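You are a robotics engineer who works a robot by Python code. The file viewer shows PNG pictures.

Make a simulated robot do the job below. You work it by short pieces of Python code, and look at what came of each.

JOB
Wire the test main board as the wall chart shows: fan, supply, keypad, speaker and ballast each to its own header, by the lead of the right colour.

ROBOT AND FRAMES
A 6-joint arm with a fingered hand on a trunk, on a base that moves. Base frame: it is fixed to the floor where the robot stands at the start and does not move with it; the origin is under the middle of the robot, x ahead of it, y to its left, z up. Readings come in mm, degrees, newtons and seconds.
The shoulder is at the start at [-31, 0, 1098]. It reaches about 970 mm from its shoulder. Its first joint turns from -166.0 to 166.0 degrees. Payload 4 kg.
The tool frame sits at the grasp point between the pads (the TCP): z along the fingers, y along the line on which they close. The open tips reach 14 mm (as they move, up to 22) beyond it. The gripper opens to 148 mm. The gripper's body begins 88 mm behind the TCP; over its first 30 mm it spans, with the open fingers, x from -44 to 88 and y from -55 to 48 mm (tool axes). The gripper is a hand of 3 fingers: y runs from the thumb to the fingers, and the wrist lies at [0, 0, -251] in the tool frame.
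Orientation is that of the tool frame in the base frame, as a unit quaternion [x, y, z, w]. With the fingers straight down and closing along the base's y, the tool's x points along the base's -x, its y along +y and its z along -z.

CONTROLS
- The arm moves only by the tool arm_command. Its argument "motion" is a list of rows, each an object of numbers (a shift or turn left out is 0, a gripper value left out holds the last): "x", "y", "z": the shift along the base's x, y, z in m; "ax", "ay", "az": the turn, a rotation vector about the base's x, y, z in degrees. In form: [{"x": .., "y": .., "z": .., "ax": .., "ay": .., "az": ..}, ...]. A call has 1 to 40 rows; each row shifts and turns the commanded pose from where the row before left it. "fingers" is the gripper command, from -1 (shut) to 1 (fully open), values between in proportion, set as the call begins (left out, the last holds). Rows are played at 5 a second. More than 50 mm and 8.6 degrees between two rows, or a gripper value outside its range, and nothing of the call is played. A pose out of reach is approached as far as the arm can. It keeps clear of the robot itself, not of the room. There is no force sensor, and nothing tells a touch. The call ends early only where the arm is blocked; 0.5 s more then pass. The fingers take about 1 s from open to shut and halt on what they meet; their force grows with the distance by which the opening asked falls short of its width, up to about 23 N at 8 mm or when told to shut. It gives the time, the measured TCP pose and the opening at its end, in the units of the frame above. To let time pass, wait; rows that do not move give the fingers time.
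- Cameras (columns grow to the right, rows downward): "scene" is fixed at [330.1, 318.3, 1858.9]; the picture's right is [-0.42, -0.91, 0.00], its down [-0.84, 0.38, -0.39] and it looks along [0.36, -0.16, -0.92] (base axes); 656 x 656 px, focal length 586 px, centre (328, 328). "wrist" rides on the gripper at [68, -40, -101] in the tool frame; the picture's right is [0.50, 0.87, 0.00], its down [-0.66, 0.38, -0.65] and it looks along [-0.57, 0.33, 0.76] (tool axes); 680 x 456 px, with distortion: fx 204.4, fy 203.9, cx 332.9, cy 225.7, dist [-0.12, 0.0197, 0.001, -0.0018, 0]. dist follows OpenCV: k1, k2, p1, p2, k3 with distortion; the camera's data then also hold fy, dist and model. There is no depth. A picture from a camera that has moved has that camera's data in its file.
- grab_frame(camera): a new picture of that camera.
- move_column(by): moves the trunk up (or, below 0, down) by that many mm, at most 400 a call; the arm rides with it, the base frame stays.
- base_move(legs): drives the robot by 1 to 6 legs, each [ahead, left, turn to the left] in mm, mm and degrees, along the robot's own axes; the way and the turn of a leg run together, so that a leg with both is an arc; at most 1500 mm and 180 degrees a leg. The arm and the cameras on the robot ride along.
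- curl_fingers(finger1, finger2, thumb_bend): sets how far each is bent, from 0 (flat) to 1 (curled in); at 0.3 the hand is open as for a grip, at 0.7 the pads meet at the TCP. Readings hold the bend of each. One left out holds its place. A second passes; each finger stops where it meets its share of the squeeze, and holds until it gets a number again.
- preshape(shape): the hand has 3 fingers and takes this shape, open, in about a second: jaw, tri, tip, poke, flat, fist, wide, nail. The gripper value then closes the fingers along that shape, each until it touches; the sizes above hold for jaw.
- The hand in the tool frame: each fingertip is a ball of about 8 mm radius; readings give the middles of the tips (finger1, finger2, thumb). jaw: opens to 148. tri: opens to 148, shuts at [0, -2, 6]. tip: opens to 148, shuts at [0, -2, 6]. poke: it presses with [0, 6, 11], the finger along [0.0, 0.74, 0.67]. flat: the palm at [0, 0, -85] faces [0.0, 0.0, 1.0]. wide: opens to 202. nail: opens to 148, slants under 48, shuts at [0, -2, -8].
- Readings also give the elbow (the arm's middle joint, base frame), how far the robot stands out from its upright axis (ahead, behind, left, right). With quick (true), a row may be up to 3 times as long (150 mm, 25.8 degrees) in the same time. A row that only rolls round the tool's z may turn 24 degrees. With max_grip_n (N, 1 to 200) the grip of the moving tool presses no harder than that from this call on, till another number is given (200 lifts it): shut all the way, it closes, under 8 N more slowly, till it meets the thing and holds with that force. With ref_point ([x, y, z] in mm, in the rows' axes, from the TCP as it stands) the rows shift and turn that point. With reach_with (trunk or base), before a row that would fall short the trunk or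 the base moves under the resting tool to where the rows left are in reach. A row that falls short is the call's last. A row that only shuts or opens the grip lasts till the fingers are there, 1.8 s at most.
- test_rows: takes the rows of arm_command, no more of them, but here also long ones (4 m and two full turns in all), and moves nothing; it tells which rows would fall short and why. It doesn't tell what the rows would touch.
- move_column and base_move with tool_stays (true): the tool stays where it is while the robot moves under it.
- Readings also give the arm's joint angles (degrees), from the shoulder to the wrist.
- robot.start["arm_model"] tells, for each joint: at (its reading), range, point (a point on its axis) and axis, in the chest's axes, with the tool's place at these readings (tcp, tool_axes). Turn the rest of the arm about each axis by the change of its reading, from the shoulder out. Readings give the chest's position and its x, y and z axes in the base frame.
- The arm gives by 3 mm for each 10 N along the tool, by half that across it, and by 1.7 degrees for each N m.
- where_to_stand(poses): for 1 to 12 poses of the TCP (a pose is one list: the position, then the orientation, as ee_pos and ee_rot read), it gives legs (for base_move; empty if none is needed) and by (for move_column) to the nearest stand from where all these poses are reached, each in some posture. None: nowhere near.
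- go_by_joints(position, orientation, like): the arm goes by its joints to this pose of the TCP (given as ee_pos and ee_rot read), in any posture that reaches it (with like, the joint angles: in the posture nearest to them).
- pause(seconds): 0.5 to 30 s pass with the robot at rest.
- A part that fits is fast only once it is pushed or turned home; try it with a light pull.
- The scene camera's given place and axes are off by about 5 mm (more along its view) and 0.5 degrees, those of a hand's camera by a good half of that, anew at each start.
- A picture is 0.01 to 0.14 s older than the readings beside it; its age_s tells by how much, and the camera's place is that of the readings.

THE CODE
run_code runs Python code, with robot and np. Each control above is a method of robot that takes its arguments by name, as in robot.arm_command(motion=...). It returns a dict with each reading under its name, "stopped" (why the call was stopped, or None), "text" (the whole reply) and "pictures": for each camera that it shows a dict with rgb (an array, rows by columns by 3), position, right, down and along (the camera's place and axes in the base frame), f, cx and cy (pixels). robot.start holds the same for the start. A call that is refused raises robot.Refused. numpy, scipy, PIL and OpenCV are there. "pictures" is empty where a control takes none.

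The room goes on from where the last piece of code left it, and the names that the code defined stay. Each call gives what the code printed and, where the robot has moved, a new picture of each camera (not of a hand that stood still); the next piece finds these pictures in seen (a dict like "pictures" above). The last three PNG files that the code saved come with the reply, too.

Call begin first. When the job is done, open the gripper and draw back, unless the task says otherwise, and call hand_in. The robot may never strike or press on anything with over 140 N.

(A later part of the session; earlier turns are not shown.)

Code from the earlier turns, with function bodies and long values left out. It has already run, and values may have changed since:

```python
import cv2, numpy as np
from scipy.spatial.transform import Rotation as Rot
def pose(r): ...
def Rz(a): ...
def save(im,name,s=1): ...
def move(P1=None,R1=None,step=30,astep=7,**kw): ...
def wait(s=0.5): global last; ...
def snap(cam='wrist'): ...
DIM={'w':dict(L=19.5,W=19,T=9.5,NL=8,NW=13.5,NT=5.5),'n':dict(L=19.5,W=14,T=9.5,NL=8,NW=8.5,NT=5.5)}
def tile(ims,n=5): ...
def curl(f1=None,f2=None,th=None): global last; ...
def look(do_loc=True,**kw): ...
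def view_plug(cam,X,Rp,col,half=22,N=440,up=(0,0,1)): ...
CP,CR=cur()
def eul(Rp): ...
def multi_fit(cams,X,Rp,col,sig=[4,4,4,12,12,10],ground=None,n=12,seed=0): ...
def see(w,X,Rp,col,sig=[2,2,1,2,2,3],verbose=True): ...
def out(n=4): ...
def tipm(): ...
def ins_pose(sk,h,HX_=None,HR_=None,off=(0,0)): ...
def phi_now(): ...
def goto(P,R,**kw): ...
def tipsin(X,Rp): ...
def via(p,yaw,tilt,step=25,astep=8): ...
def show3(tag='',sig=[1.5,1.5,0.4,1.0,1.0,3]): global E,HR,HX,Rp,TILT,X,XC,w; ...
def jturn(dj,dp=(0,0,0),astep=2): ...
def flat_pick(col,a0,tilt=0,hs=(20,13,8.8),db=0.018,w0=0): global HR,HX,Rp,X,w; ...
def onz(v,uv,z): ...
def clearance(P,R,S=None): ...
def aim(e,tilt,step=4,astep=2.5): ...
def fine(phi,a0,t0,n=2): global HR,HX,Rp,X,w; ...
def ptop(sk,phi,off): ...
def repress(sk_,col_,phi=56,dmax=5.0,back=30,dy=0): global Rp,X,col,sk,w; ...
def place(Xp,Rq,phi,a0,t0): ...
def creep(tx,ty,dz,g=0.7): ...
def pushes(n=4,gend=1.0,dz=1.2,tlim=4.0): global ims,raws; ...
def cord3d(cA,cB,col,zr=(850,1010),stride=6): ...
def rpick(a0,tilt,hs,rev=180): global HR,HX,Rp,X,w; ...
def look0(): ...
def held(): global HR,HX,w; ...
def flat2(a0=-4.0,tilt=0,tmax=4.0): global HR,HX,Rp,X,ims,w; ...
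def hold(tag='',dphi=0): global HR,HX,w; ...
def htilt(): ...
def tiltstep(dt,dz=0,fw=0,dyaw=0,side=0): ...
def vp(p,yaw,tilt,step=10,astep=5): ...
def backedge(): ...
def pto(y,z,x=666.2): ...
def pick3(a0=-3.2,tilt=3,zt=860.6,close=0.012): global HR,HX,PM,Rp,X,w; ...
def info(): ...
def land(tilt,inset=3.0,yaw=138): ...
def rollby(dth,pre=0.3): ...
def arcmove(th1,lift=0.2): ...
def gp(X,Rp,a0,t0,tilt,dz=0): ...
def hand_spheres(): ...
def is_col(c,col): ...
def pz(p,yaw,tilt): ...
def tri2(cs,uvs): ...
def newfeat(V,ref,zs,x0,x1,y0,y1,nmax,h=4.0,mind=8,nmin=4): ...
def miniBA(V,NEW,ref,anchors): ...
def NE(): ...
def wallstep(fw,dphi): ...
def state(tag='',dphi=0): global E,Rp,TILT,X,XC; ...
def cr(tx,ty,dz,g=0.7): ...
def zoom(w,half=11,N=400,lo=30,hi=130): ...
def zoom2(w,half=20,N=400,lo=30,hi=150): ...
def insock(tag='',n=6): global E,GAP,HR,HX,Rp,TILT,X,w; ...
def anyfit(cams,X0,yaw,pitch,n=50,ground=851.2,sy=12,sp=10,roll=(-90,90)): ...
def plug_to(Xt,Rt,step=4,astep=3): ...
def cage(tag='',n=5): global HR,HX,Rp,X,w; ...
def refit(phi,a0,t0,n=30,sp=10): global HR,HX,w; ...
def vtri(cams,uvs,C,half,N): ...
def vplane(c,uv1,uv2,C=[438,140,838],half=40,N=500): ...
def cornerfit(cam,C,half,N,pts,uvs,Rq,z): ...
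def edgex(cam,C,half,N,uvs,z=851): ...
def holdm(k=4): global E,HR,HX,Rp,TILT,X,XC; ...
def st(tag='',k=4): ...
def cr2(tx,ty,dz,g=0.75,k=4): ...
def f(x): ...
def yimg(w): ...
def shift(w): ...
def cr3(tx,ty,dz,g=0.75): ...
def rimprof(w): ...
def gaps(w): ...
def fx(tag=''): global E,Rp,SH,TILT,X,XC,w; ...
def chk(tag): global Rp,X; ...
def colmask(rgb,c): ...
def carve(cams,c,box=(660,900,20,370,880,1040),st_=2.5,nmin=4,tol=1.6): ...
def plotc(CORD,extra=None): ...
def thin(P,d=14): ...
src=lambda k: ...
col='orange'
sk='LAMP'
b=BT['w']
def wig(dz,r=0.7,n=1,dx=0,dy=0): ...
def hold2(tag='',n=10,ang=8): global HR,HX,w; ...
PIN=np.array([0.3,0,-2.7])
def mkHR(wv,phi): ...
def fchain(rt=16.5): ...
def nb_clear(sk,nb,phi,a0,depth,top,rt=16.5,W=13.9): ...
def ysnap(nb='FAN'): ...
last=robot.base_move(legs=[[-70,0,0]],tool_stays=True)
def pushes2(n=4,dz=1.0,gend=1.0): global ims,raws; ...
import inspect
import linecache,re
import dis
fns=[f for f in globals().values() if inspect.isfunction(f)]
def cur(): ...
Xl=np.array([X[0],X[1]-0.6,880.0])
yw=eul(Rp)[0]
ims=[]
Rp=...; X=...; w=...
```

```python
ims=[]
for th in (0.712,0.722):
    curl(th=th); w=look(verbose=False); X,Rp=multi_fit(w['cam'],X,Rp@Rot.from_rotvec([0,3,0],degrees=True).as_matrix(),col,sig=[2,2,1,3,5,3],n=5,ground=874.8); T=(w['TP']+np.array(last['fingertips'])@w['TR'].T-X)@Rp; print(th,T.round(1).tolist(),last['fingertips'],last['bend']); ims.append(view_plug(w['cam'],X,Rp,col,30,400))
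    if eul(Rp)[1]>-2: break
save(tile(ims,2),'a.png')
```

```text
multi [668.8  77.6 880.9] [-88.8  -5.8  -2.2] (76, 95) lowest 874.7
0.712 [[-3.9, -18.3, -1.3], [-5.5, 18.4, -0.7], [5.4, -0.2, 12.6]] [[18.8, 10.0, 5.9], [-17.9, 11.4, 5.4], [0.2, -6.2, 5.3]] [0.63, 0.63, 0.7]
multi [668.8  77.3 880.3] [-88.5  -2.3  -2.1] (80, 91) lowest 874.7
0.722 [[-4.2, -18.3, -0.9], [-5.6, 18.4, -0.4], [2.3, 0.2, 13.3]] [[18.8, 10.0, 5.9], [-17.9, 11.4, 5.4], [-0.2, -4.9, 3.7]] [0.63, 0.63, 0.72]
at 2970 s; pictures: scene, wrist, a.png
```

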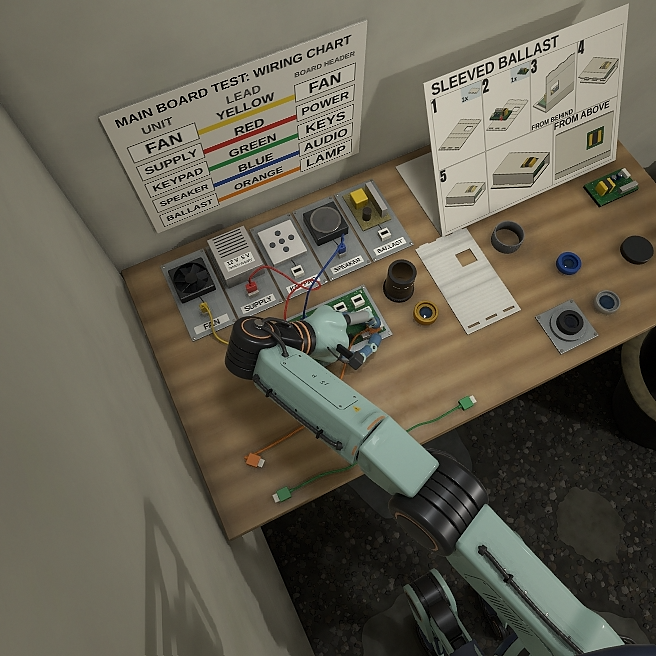

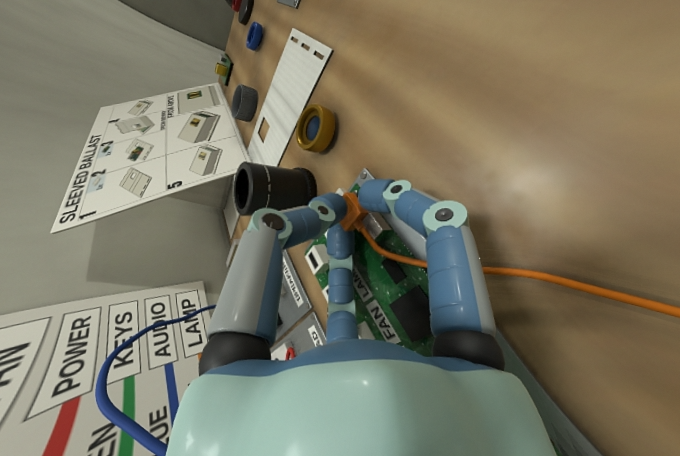

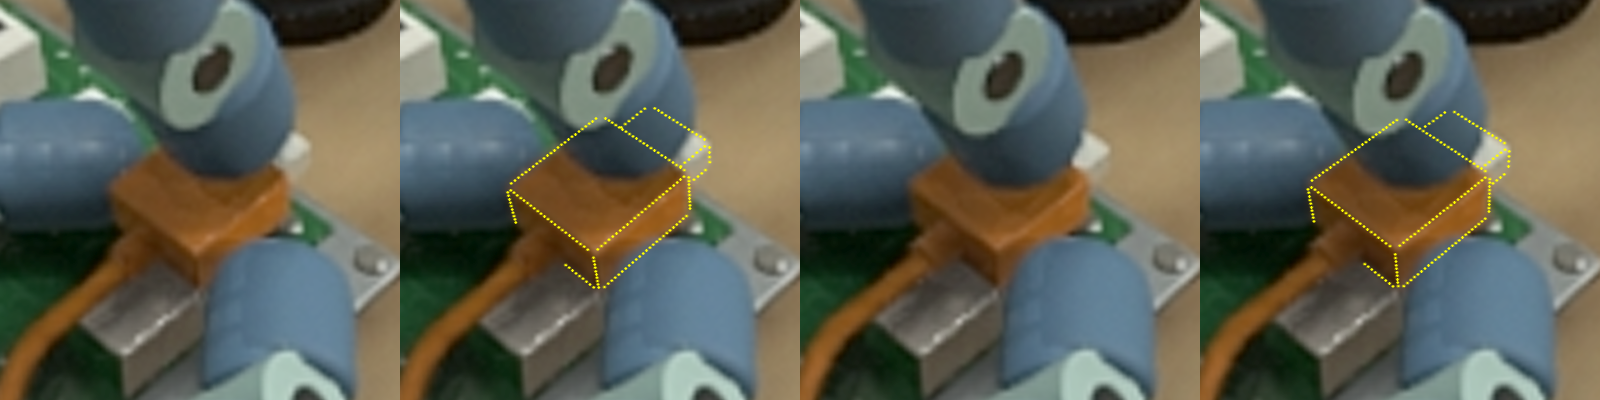

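```python
ims=[]
move(CP+[-1.8,0,0]); wait(); w=look(verbose=False); X,Rp=multi_fit(w['cam'],X+[-1.5,0,0],Rp,col,sig=[2,2,1,3,4,3],n=5,ground=874.8); T=(w['TP']+np.array(last['fingertips'])@w['TR'].T-X)@Rp; print(T.round(1).tolist(),last['fingertips'],last['bend']); ims.append(view_plug(w['cam'],X,Rp,col,30,400))
if abs(T[:2,1].mean())<1.2 and -6<T[:2,0].mean()<-3:
    curl(b+0.034,b+0.034); wait(); w=look(verbose=False); X,Rp=multi_fit(w['cam'],X,Rp,col,sig=[2,2,2,4,6,4],n=6); T=(w['TP']+np.array(last['fingertips'])@w['TR'].T-X)@Rp; print(T.round(1).tolist(),last['fingertips'],last['bend']); ims.append(view_plug(w['cam'],X,Rp,col,30,400))
HX,HR=w['TR'].T@(X-w['TP']),w['TR'].T@Rp; print(phi_now())
save(tile(ims,2),'a.png')
```

```text
multi [667.5  77.5 880.2] [-89.6  -2.6  -2.1] (77, 91) lowest 874.6
[[-4.5, -19.1, -0.7], [-6.6, 17.6, -0.2], [1.7, -0.5, 13.5]] [[18.8, 10.0, 5.9], [-17.9, 11.4, 5.4], [-0.2, -4.9, 3.7]] [0.63, 0.63, 0.72]
multi [666.8  73.3 879.4] [-88.4  -1.    3.9] (52, 64) lowest 873.8
[[-6.1, -14.9, 1.9], [-6.0, 14.2, 0.0], [-3.1, 1.4, 12.6]] [[15.8, 8.2, 8.2], [-13.4, 8.0, 8.3], [0.2, -3.4, 4.4]] [0.64, 0.65, 0.72]
57.04140638817756
at 2972 s; pictures: scene, wrist, a.png
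```

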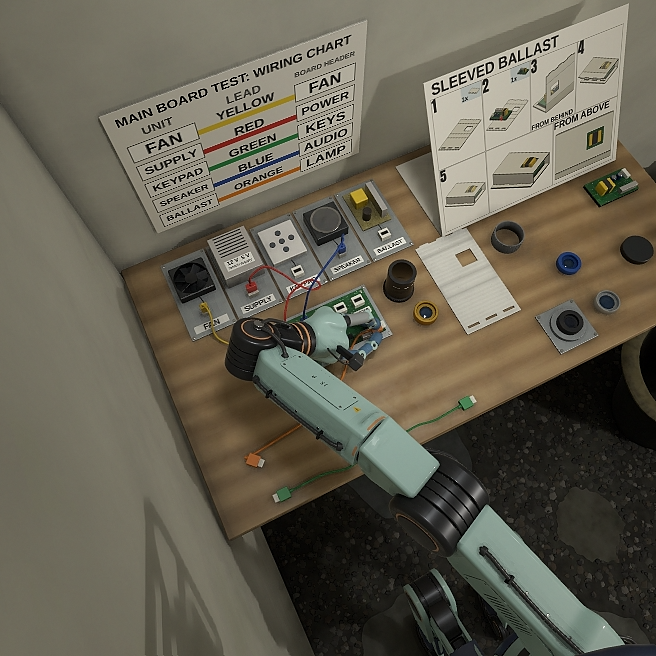

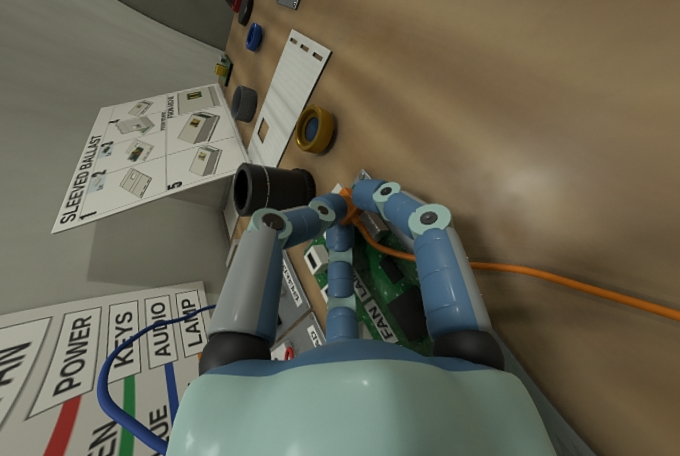

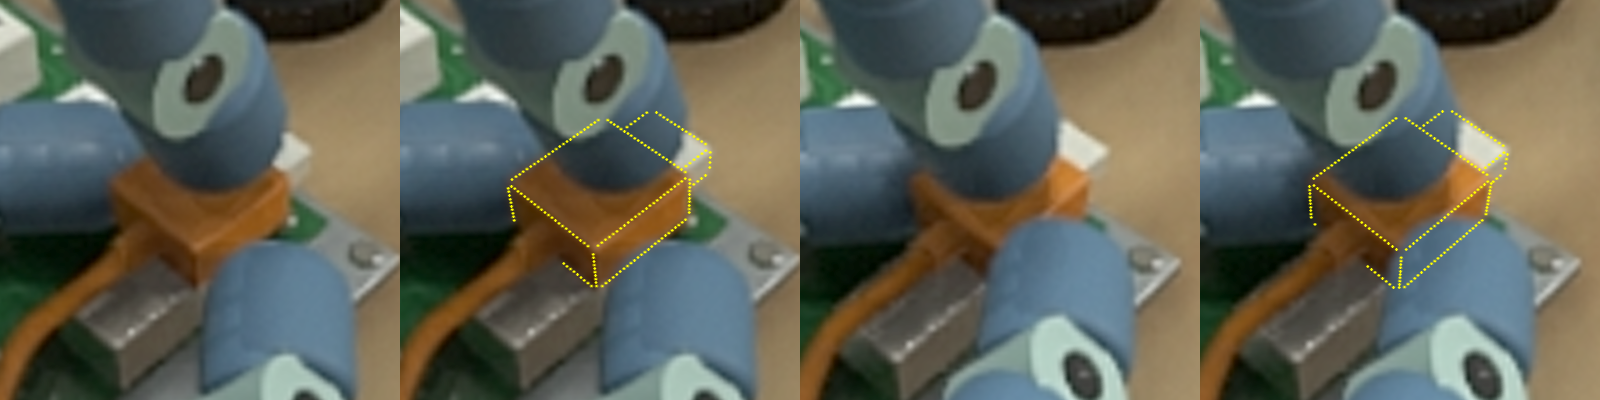

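```python
ims=[];raws=[]
curl(th=0.6); wait(); PIN[:]=(tipm()-HX)@HR; hold2('thumb off',n=10,ang=5)
move(CP+[0,0,8],step=3); wait(); hold2('lifted',n=8,ang=4)
out(2); print(last['fingertips'],last['bend'])
```

```text
thumb off phi 53.8 w [-1.   -0.02  0.08] tips [[-4.9, -15.2, 0.4], [-5.4, 13.5, 2.1]] inl 101 X [668.2  75.  881.1] [-92.5  -4.1  -1.2] [[14.1, 7.9, 6.3], [-14.6, 6.2, 7.1]] d [-0.3 -0.8 -0.7]
lifted phi 53.7 w [-1.   -0.01  0.08] tips [[-5.0, -15.3, 0.5], [-5.4, 13.4, 2.4]] inl 105 X [668.8  75.  889.6] [-92.2  -4.3  -1.7] [[14.1, 7.9, 6.3], [-14.6, 6.2, 7.1]] d [ 0.3 -0.7  0. ]
[[14.1, 7.9, 6.3], [-14.6, 6.2, 7.1], [0.3, -26.2, 5.6]] [0.66, 0.65, 0.6]
at 2975 s; pictures: scene, wrist, a.png
```

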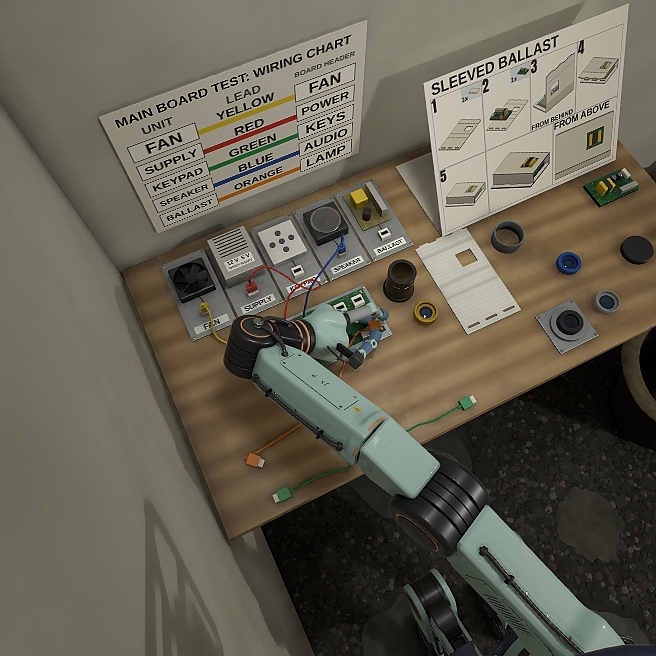

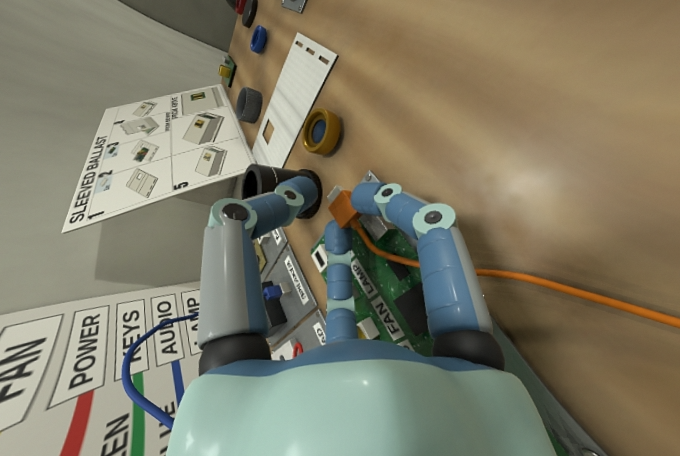

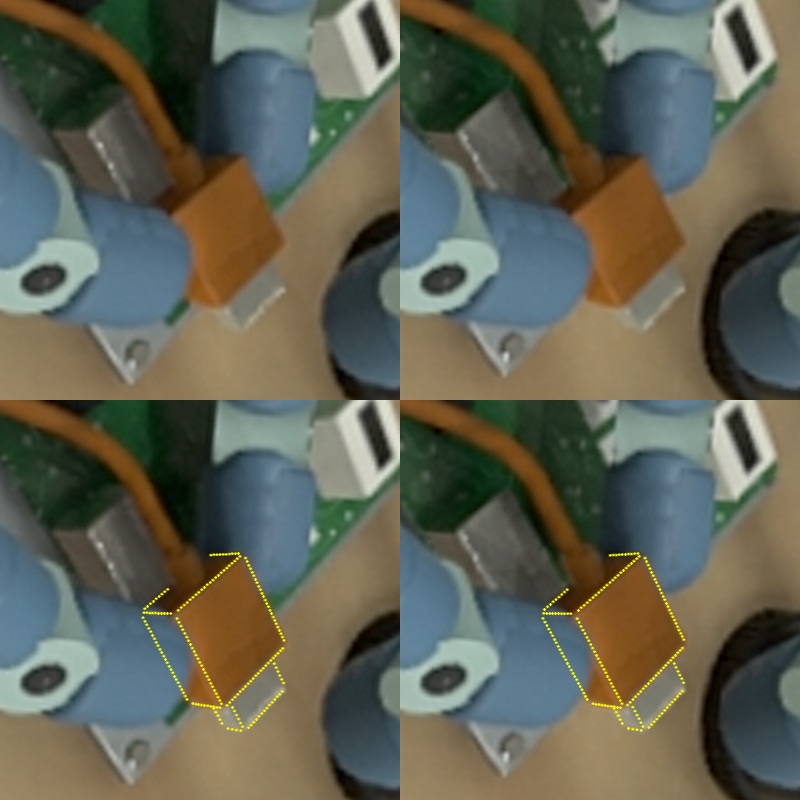

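```python
ims=[];raws=[]
via((664,88,912),272,52,step=10); 
via((662,100,935),275,42); via((660,105,950),262,15); wait(); hold2('1',n=6,ang=4)
via((655,105,950),235,-10); via((660,105,945),205,-25); wait(); hold2('2',n=6,ang=4)
via((680,108,935),185,-36); wait(); hold2('3',n=6,ang=4)
out(3); print(last['joint angles'])
```

```text
1 phi 54.2 w [-1.   -0.07  0.  ] tips [[-5.1, -14.4, 1.1], [-4.6, 14.4, 0.4]] inl 86 X [658.3 101.2 946.7] [-101.    39.     1.2] [[14.1, 7.9, 6.3], [-14.6, 6.2, 7.1]] d [-0.8 -1.2  0.4]
2 phi 57.6 w [-1.   -0.02  0.01] tips [[-6.1, -15.0, 0.7], [-5.1, 13.8, 1.3]] inl 77 X [660.6 104.9 938.5] [-163.8   82.4   -8. ] [[14.1, 7.9, 6.3], [-14.6, 6.2, 7.1]] d [-0.6 -1.  -0.4]
3 phi 56.6 w [-1.   -0.01  0.03] tips [[-6.0, -15.2, 0.6], [-6.9, 13.7, 1.9]] inl 82 X [682.  108.1 927.9] [  41.9   86.7 -143.4] [[14.1, 7.9, 6.3], [-14.8, 6.9, 5.7]] d [-0.1 -0.3 -1.9]
[-9.1, 8.9, 0.0, 91.3, -8.5, 30.8, 9.9]
at 2984 s; pictures: scene, wrist, a.png
```

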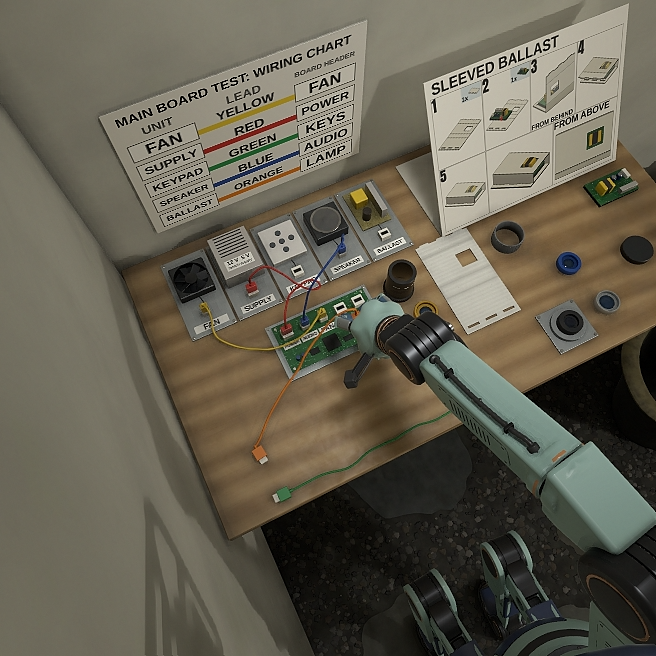

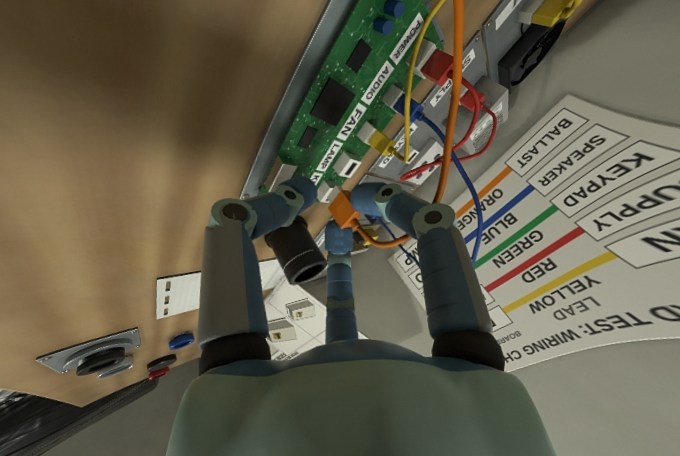

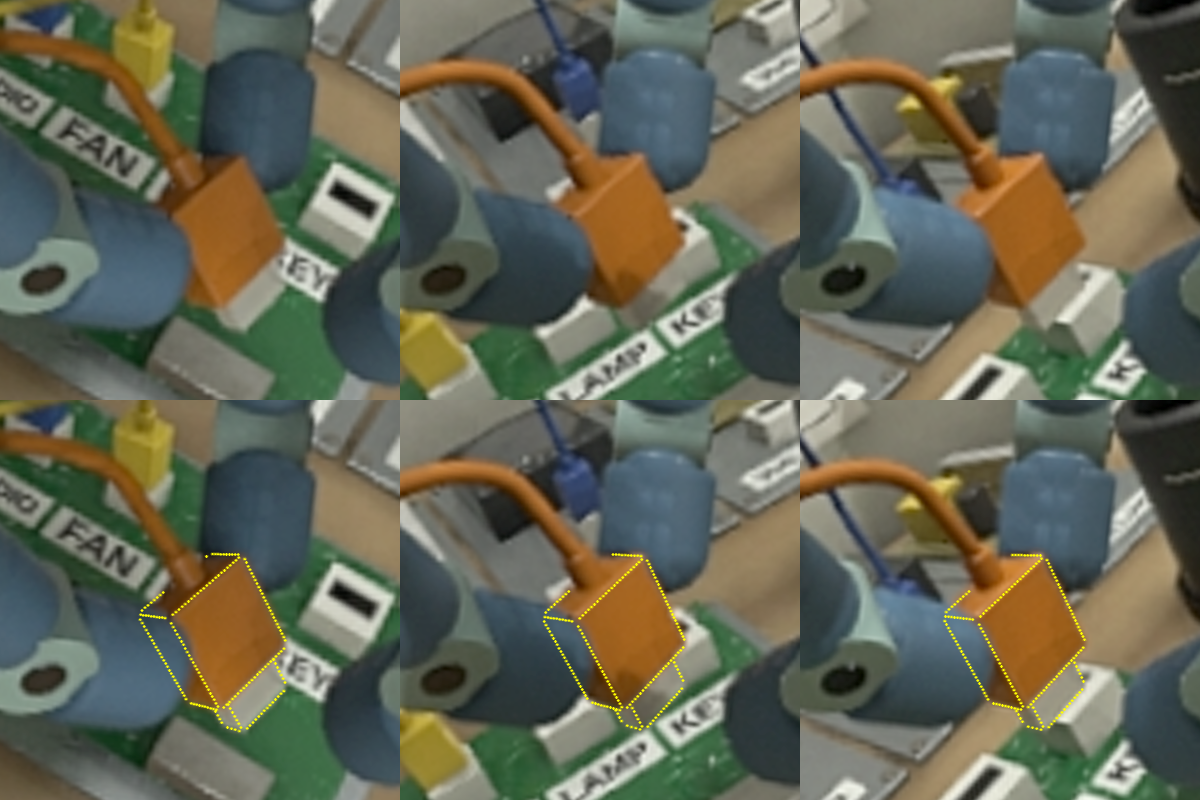

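```python
ims=[];raws=[];YS=[]
goto(*ins_pose(sk,22,off=(-18,-3)),step=10,astep=4); wait(); show3('near',sig=[2,2,1,3,3,3]); ysnap()
aim((-3,-1,12),(2,0,0)); show3('over',sig=[2,2,0.8,2,2,3]); ysnap()
aim((-0.3,0.1,7),(2,1,0)); show3('7'); ysnap()
save(np.vstack([tile(raws,3),tile(ims,3),tile(YS,3)]),'a.png'); print(last['fingertips'],last['joint angles'],phi_now())
```

```text
near E [-17.45  -2.11  21.18] ifrim [  8.96 -20.44] tilt [-0.2  0.7 -0.2] tips [[-6.4, -15.5, 1.1], [-6.3, 14.0, 1.7]] inl 90 elev 33 d [ 0.3  0.4 -2.3]
over E [-5.65 -2.24 13.15] ifrim [ 10.8  -12.93] tilt [2.1 0.3 0.3] tips [[-6.3, -15.6, 1.2], [-6.5, 13.9, 1.8]] inl 96 elev 34 d [-2.3 -1.  -1.1]
7 E [1.67 0.3  7.32] ifrim [10.68 -5.57] tilt [2.3 0.5 0.2] tips [[-6.3, -15.6, 1.2], [-6.5, 13.9, 1.8]] inl 85 elev 34 d [-0.6 -0.9 -0.9]
[[14.1, 7.9, 6.3], [-15.4, 7.0, 6.9], [0.3, -26.2, 5.6]] [-9.5, 19.0, 0.0, 78.6, -10.4, 36.1, 14.0] 55.83947673012403
at 2989 s; pictures: scene, wrist, a.png
```

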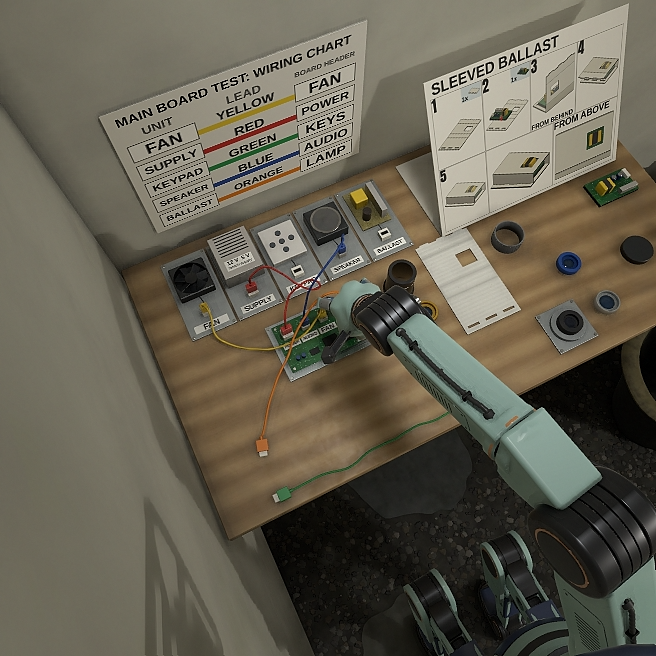

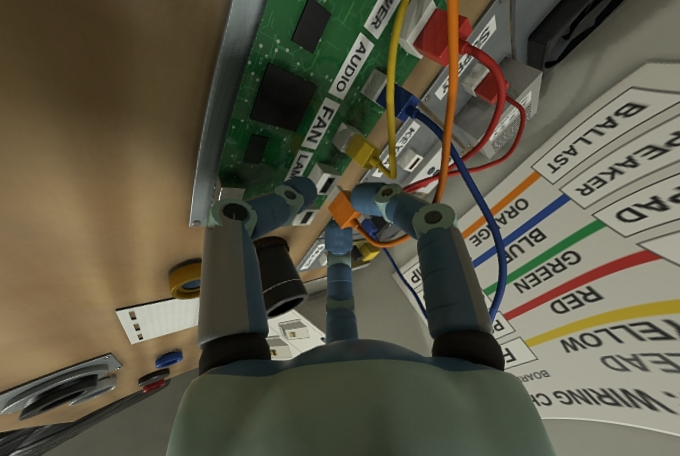

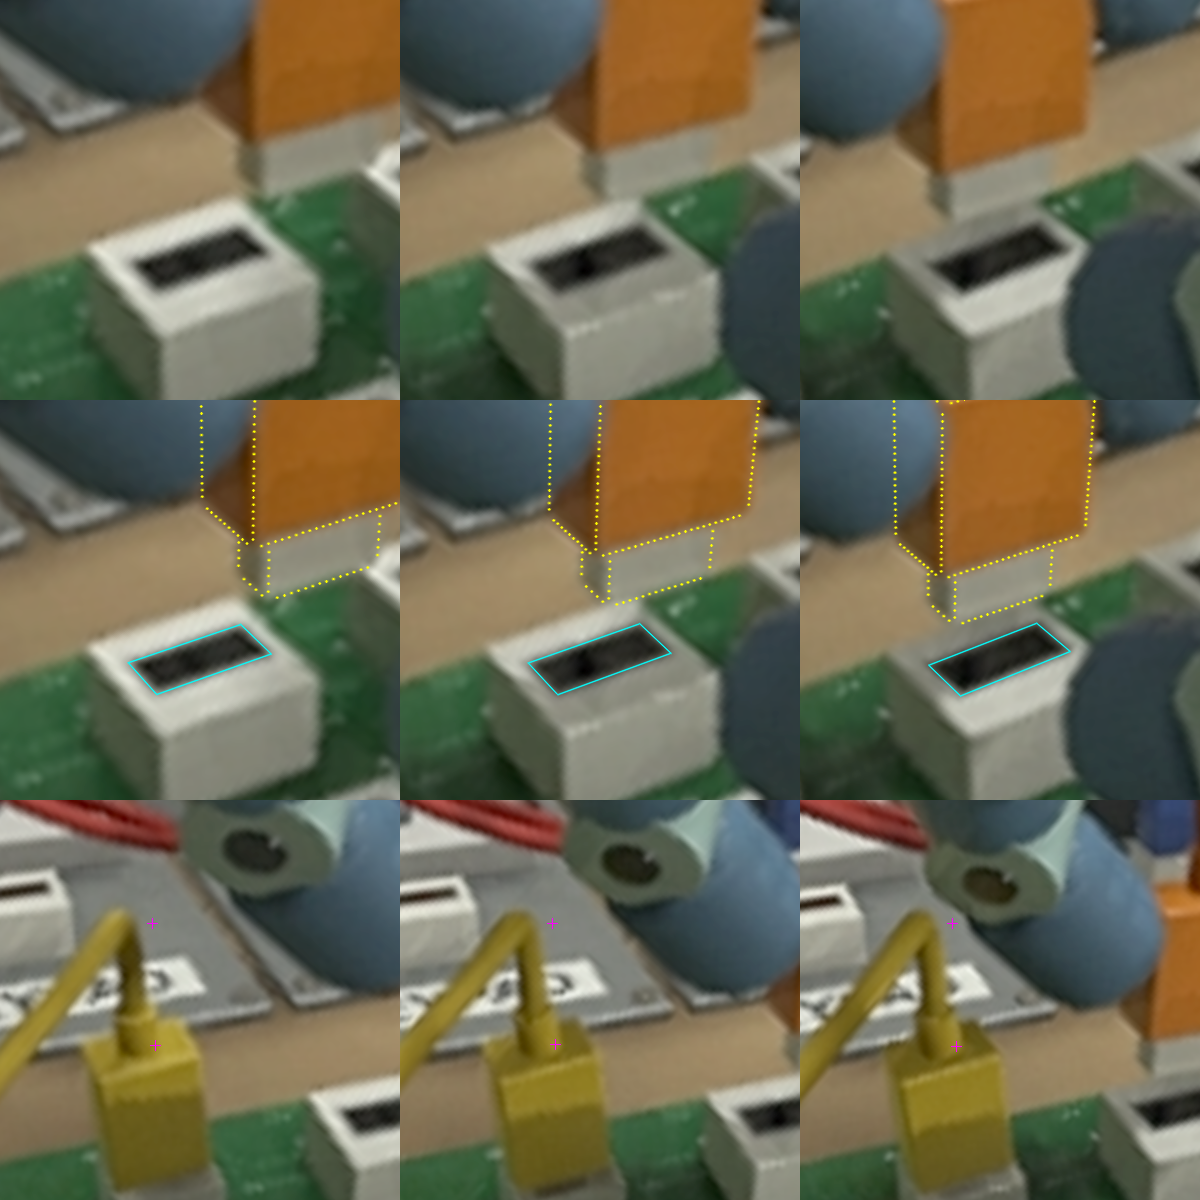

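```python
ims=[];raws=[];YS=[]
aim((-0.3,0.1,4.5),(2,2,0)); show3('4.5'); ysnap()
aim((-0.3,0.1,1.8),(2,2.5,0)); show3('1.8'); ysnap()
creep(-0.3,0.1,-0.6); ysnap()
save(np.vstack([tile(raws,3),tile(ims,3),tile(YS,3)]),'a.png'); print(last['fingertips'],last['joint angles'],phi_now())
```

```text
4.5 E [-0.16  0.4   4.  ] ifrim [ 4.45 -2.77] tilt [ 1.3  2.2 -0.5] tips [[-6.5, -15.5, 1.3], [-6.3, 14.0, 1.8]] inl 94 elev 36 d [-0.4 -0.3 -1.3]
1.8 E [-0.69 -0.02  1.87] ifrim [ 1.44 -1.44] tilt [ 2.   2.4 -0.1] tips [[-6.6, -15.5, 1.4], [-5.4, 13.6, 1.8]] inl 87 elev 36 d [-0.9 -0.4 -1.2]
creep E [-0.68 -0.09  0.79] ifrim [ 0.23 -0.69] tilt [ 1.8  2.4 -0.2] tips [[-6.6, -15.5, 1.4], [-5.4, 13.6, 1.8]] inl 83 elev 36 d [-1.1 -0.5 -1.7]
[[14.1, 7.9, 6.3], [-15.0, 6.5, 7.7], [0.3, -26.2, 5.6]] [-9.2, 19.9, 0.0, 77.1, -8.6, 38.4, 12.6] 55.886292371122785
at 2992 s; pictures: scene, wrist, a.png
```

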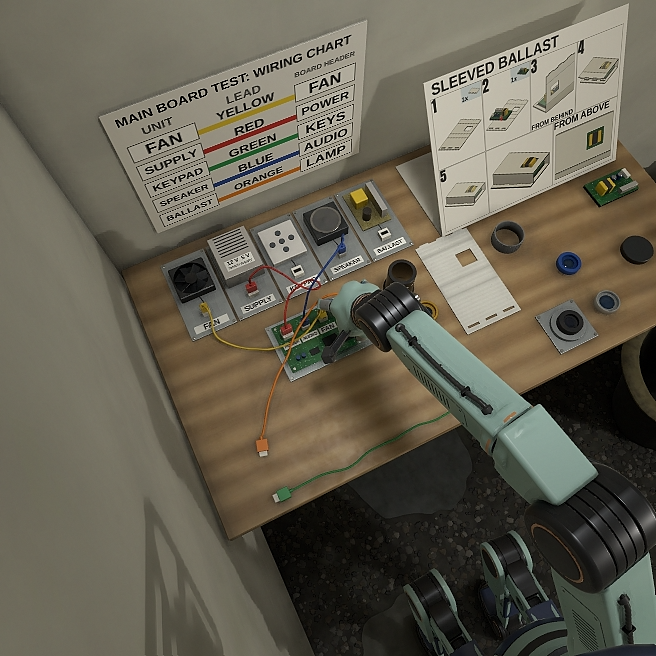

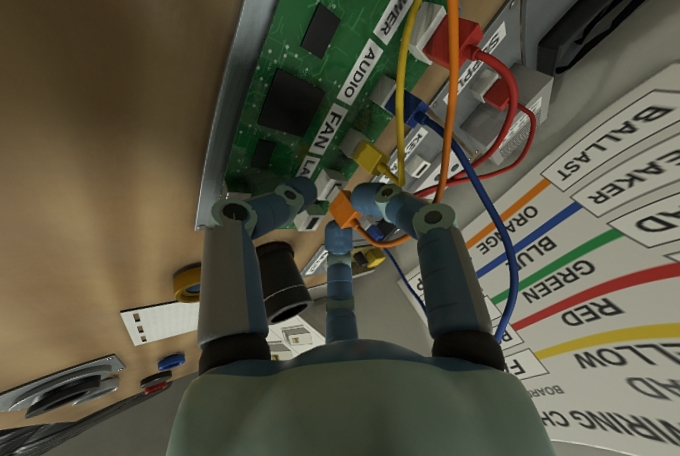

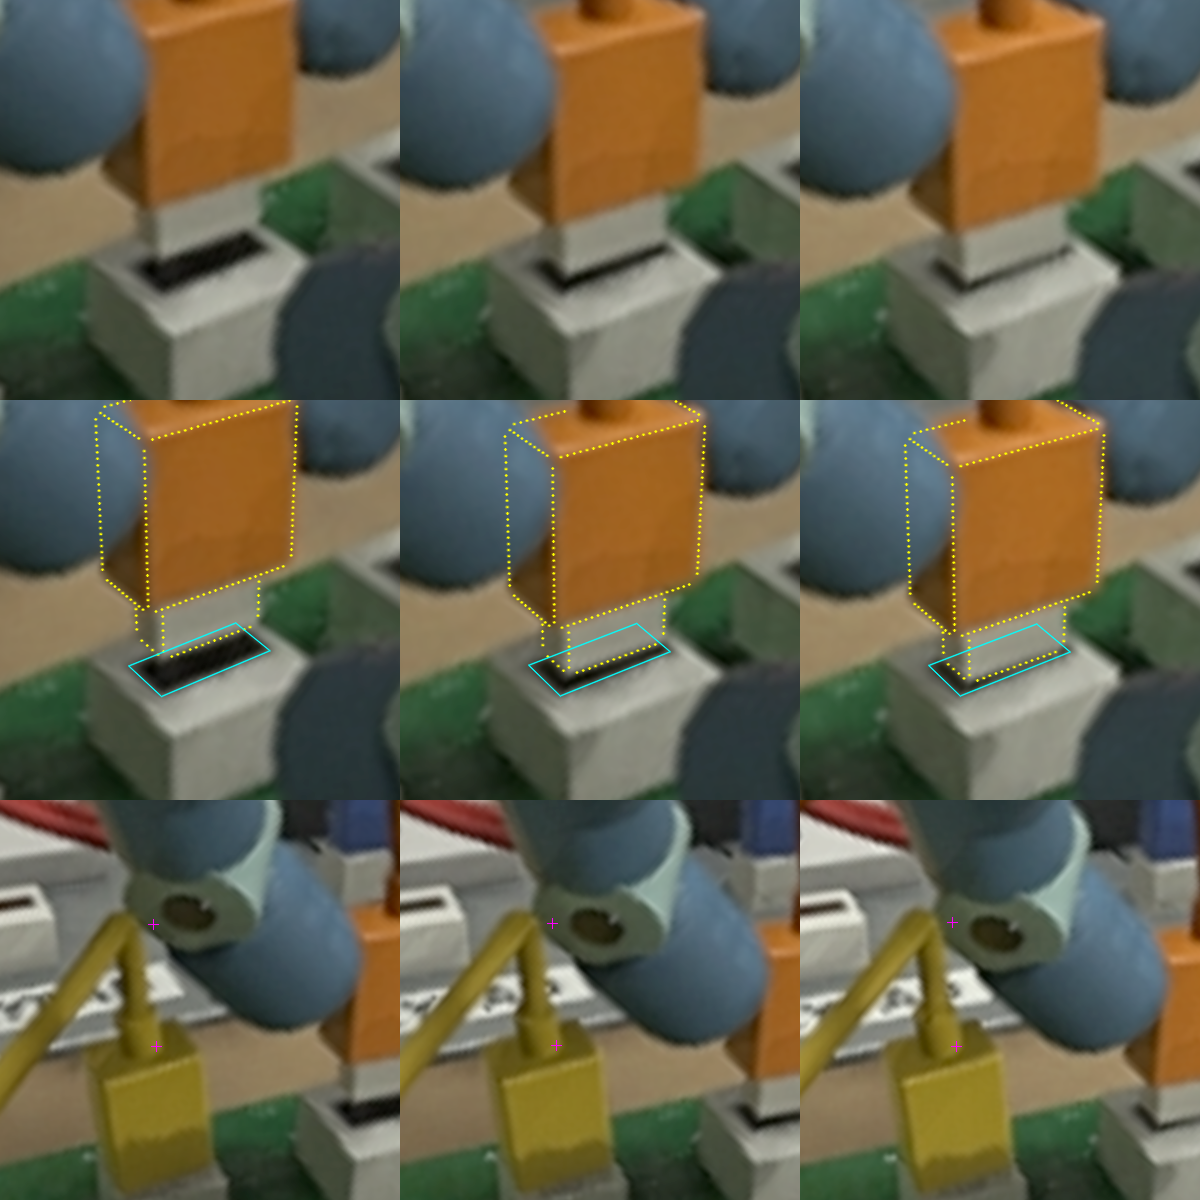

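```python
ims=[];raws=[];YS=[]
for i in range(4):
    creep(-0.3,0.15,-0.8); ysnap(); print('     ',last['fingertips'][:2])
    if np.abs(np.array(tipsin(X,Rp))[:,2]).max()>3.2 or np.abs(TILT).max()>6: break
n=len(ims); save(np.vstack([tile(raws,n),tile(ims,n),tile(YS,n)]),'a.png')
```

```text
creep E [ 0.29 -0.52  0.71] ifrim [ 1.1  -1.06] tilt [ 2.   2.4 -0.2] tips [[-6.6, -15.6, 1.5], [-5.4, 13.6, 1.8]] inl 84 elev 36 d [-0.5 -1.1 -0.9]
      [[14.1, 7.9, 6.3], [-15.0, 6.5, 7.7]]
creep E [ 0.28 -0.29 -0.19] ifrim [ 0.07 -0.14] tilt [ 1.4  0.9 -0.1] tips [[-6.7, -15.4, 1.6], [-6.8, 13.7, 1.1]] inl 68 elev 36 d [-0.8 -1.2 -1.1]
      [[14.1, 7.9, 6.3], [-15.0, 8.1, 6.9]]
creep E [ 0.96  0.59 -0.79] ifrim [0.05 1.19] tilt [1.9 0.5 0. ] tips [[-6.5, -15.6, 1.6], [-6.8, 13.5, 1.3]] inl 77 elev 36 d [-0.1 -0.6 -1. ]
      [[14.1, 7.9, 6.3], [-15.0, 8.1, 6.9]]
creep E [ 0.33  0.83 -1.18] ifrim [-1.04  1.72] tilt [ 3.  -1.1 -0.1] tips [[-6.2, -15.4, 1.7], [-7.0, 13.6, 1.3]] inl 64 elev 36 d [-0.5 -0.7 -0.7]
      [[14.1, 7.9, 6.3], [-15.0, 8.1, 6.9]]
at 2996 s; pictures: scene, wrist, a.png
```

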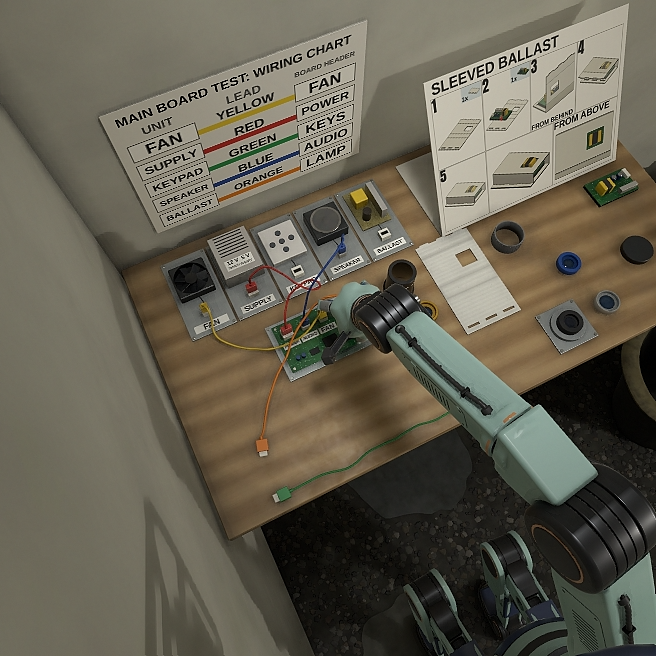

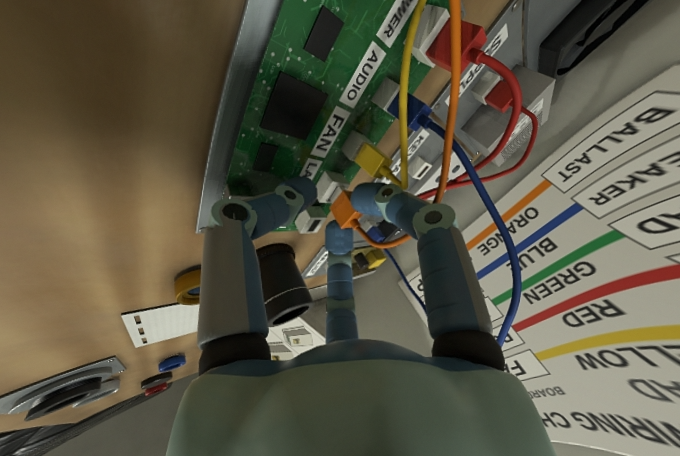

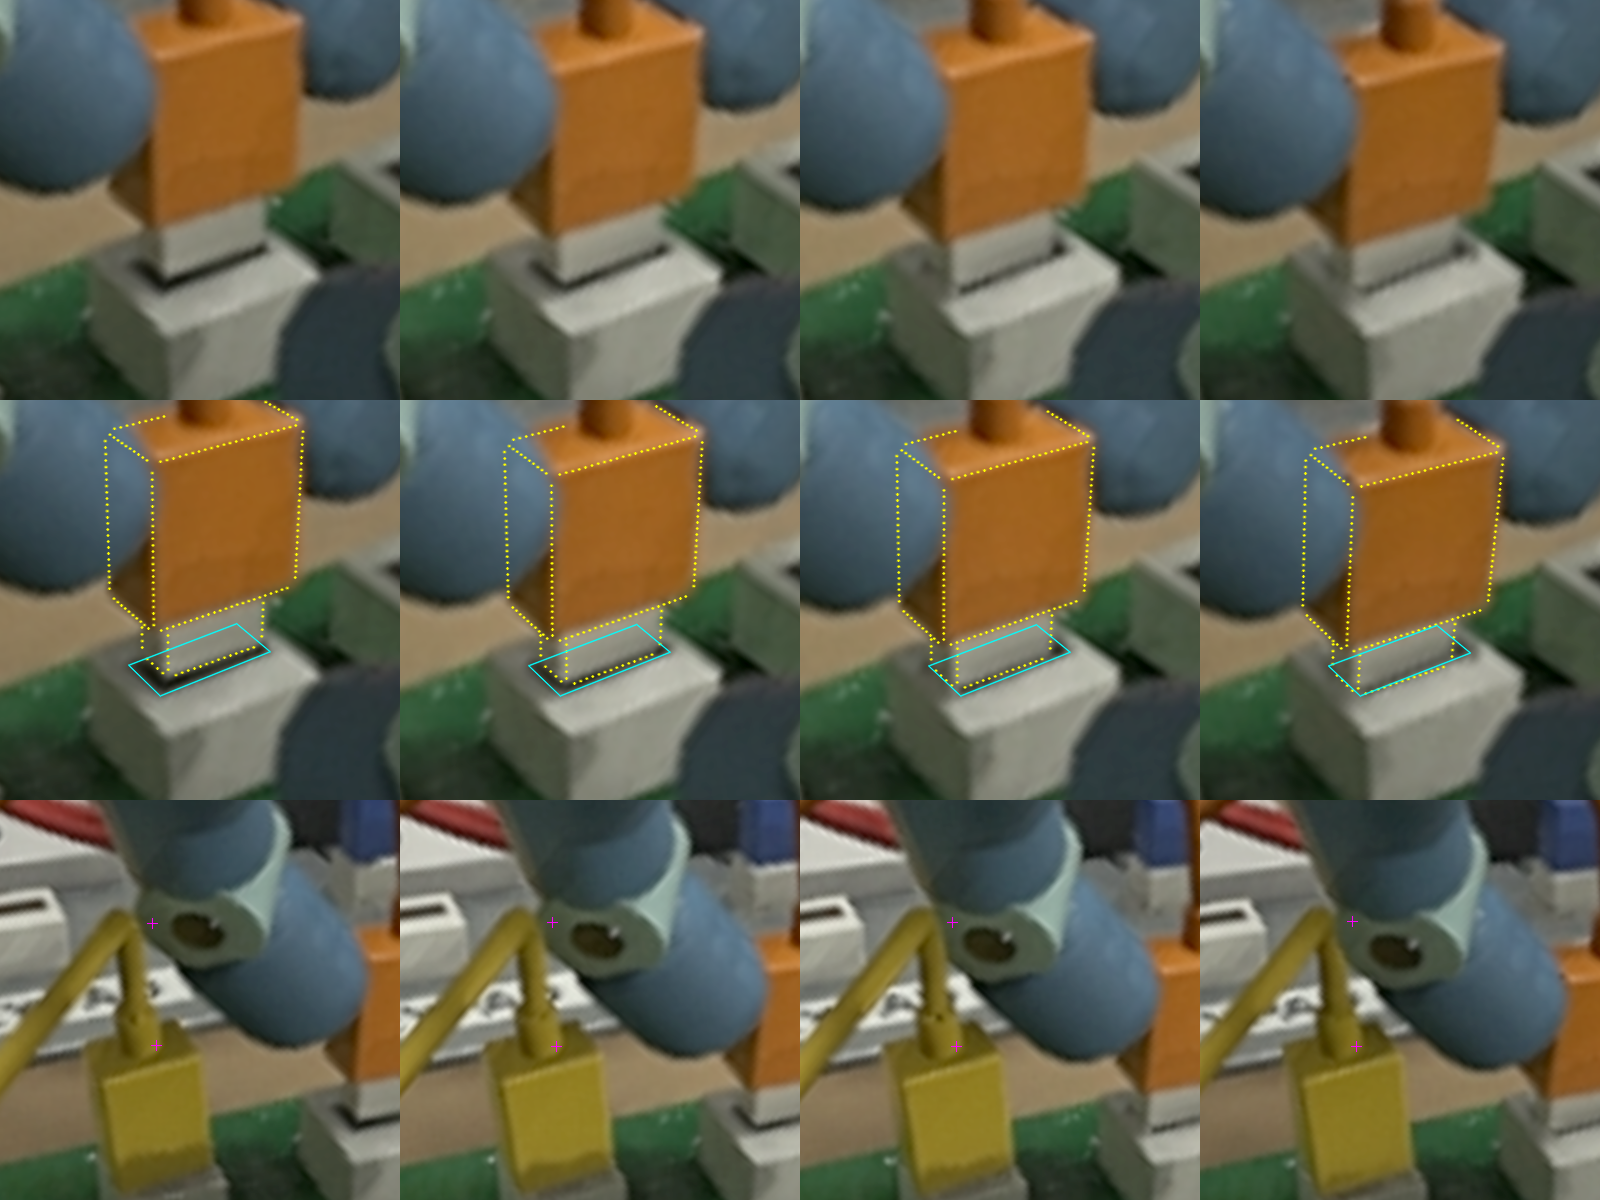

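```python
w=look(skip=('s'+sk,),verbose=False)
Z=zoom(w,11,500,30,170); save(np.hstack([Z[:500],Z[500:]]),'a.png'); print(DIM['w'],w['d'])
```

```text
{'L': np.float64(19.930228218617323), 'W': np.float64(18.864347746207276), 'T': np.float64(9.593018615028017), 'NL': np.float64(7.7142315614795915), 'NW': np.float64(12.856745992419429), 'NT': np.float64(5.710079642027661)} [-0.55 -0.7  -0.72 -0.08 -0.18 -0.02]
at 2996 s; pictures: a.png
```

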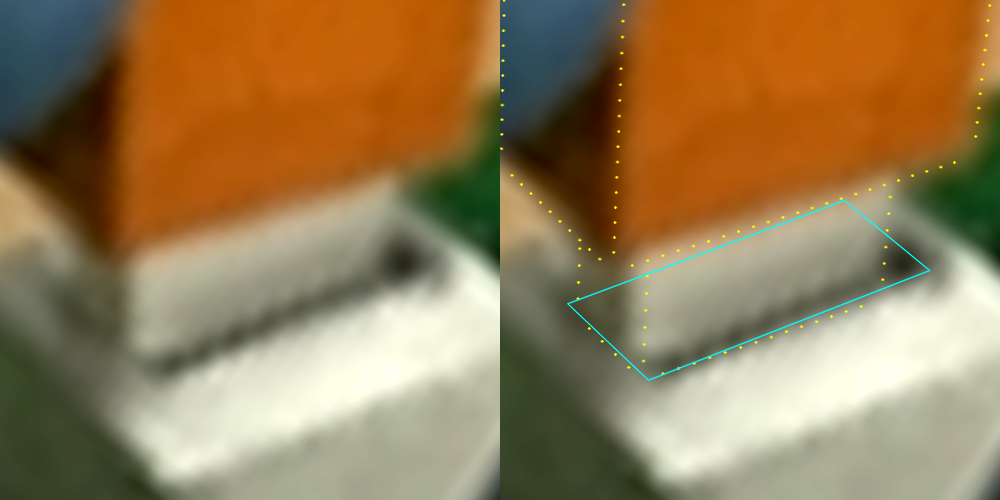

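```python
ims=[];raws=[];ZS=[]
move(CP+[0,-0.3,1.0]); wait(); show3('up'); ZS.append(zoom(w,11,400,30,170))
move(CP+[0,-0.7,0]); wait(); show3('right'); ZS.append(zoom(w,11,400,30,170))
save(np.hstack(ZS),'a.png'); print(last['fingertips'])
```

```text
up E [ 1.16  0.58 -1.33] ifrim [-0.39  1.58] tilt [ 3.6 -0.9 -0. ] tips [[-6.2, -15.7, 1.8], [-7.3, 13.4, 1.4]] inl 74 elev 36 d [ 0.3 -0.7 -1.7]
right E [ 1.21  0.59 -1.37] ifrim [-0.38  1.62] tilt [ 3.7 -0.8  0.1] tips [[-6.2, -15.7, 1.8], [-7.4, 13.4, 1.4]] inl 71 elev 36 d [ 0.4  0.  -1.7]
[[14.1, 7.9, 6.3], [-15.0, 8.1, 6.9], [0.3, -26.2, 5.6]]
at 2998 s; pictures: scene, wrist, a.png
```

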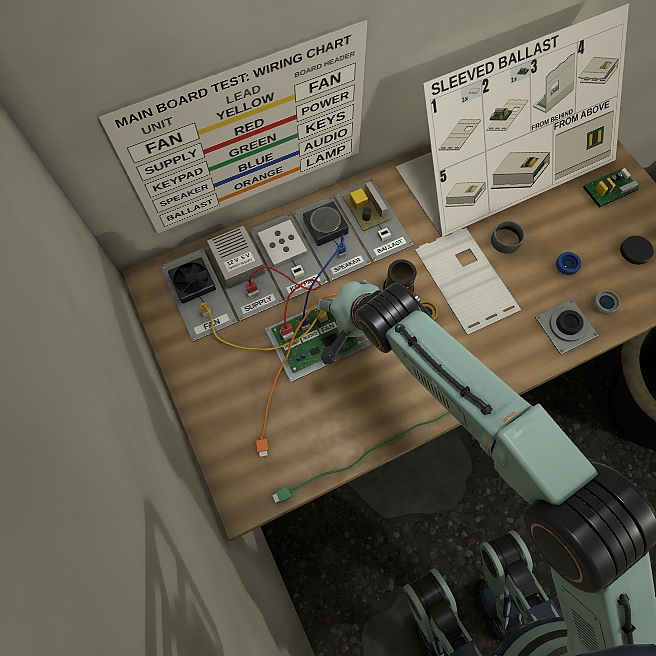

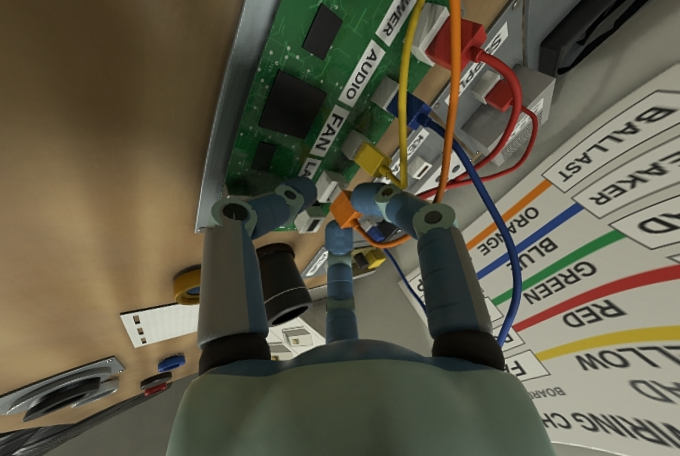

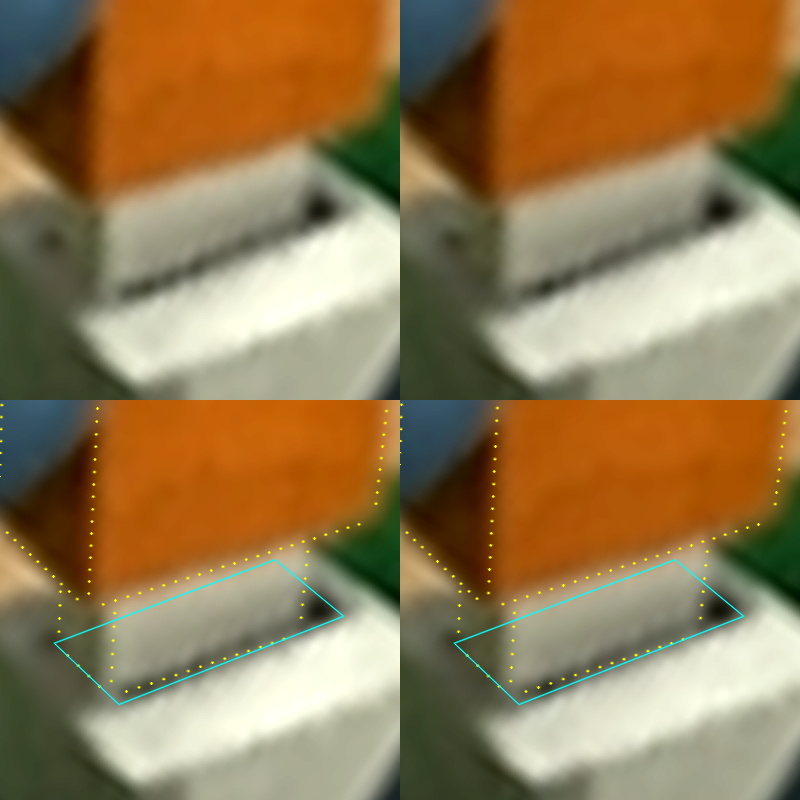

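```python
ims=[];raws=[];ZS=[]
for i in range(3):
    move(CP+[0,-0.6,0]); wait(); show3('right'); ZS.append(zoom(w,11,400,30,170))
    if XC[1]<0.9: break
save(np.hstack(ZS),'a.png'); print(last['fingertips'])
```

```text
right E [ 1.12 -1.25 -0.7 ] ifrim [ 0.31 -0.72] tilt [ 2.6 -0.9  0.1] tips [[-6.5, -15.7, 1.8], [-7.1, 13.4, 1.5]] inl 78 elev 36 d [ 0.3 -0.8 -1. ]
[[14.1, 7.9, 6.3], [-15.0, 8.1, 6.9], [0.3, -26.2, 5.6]]
at 2999 s; pictures: scene, wrist, a.png
```

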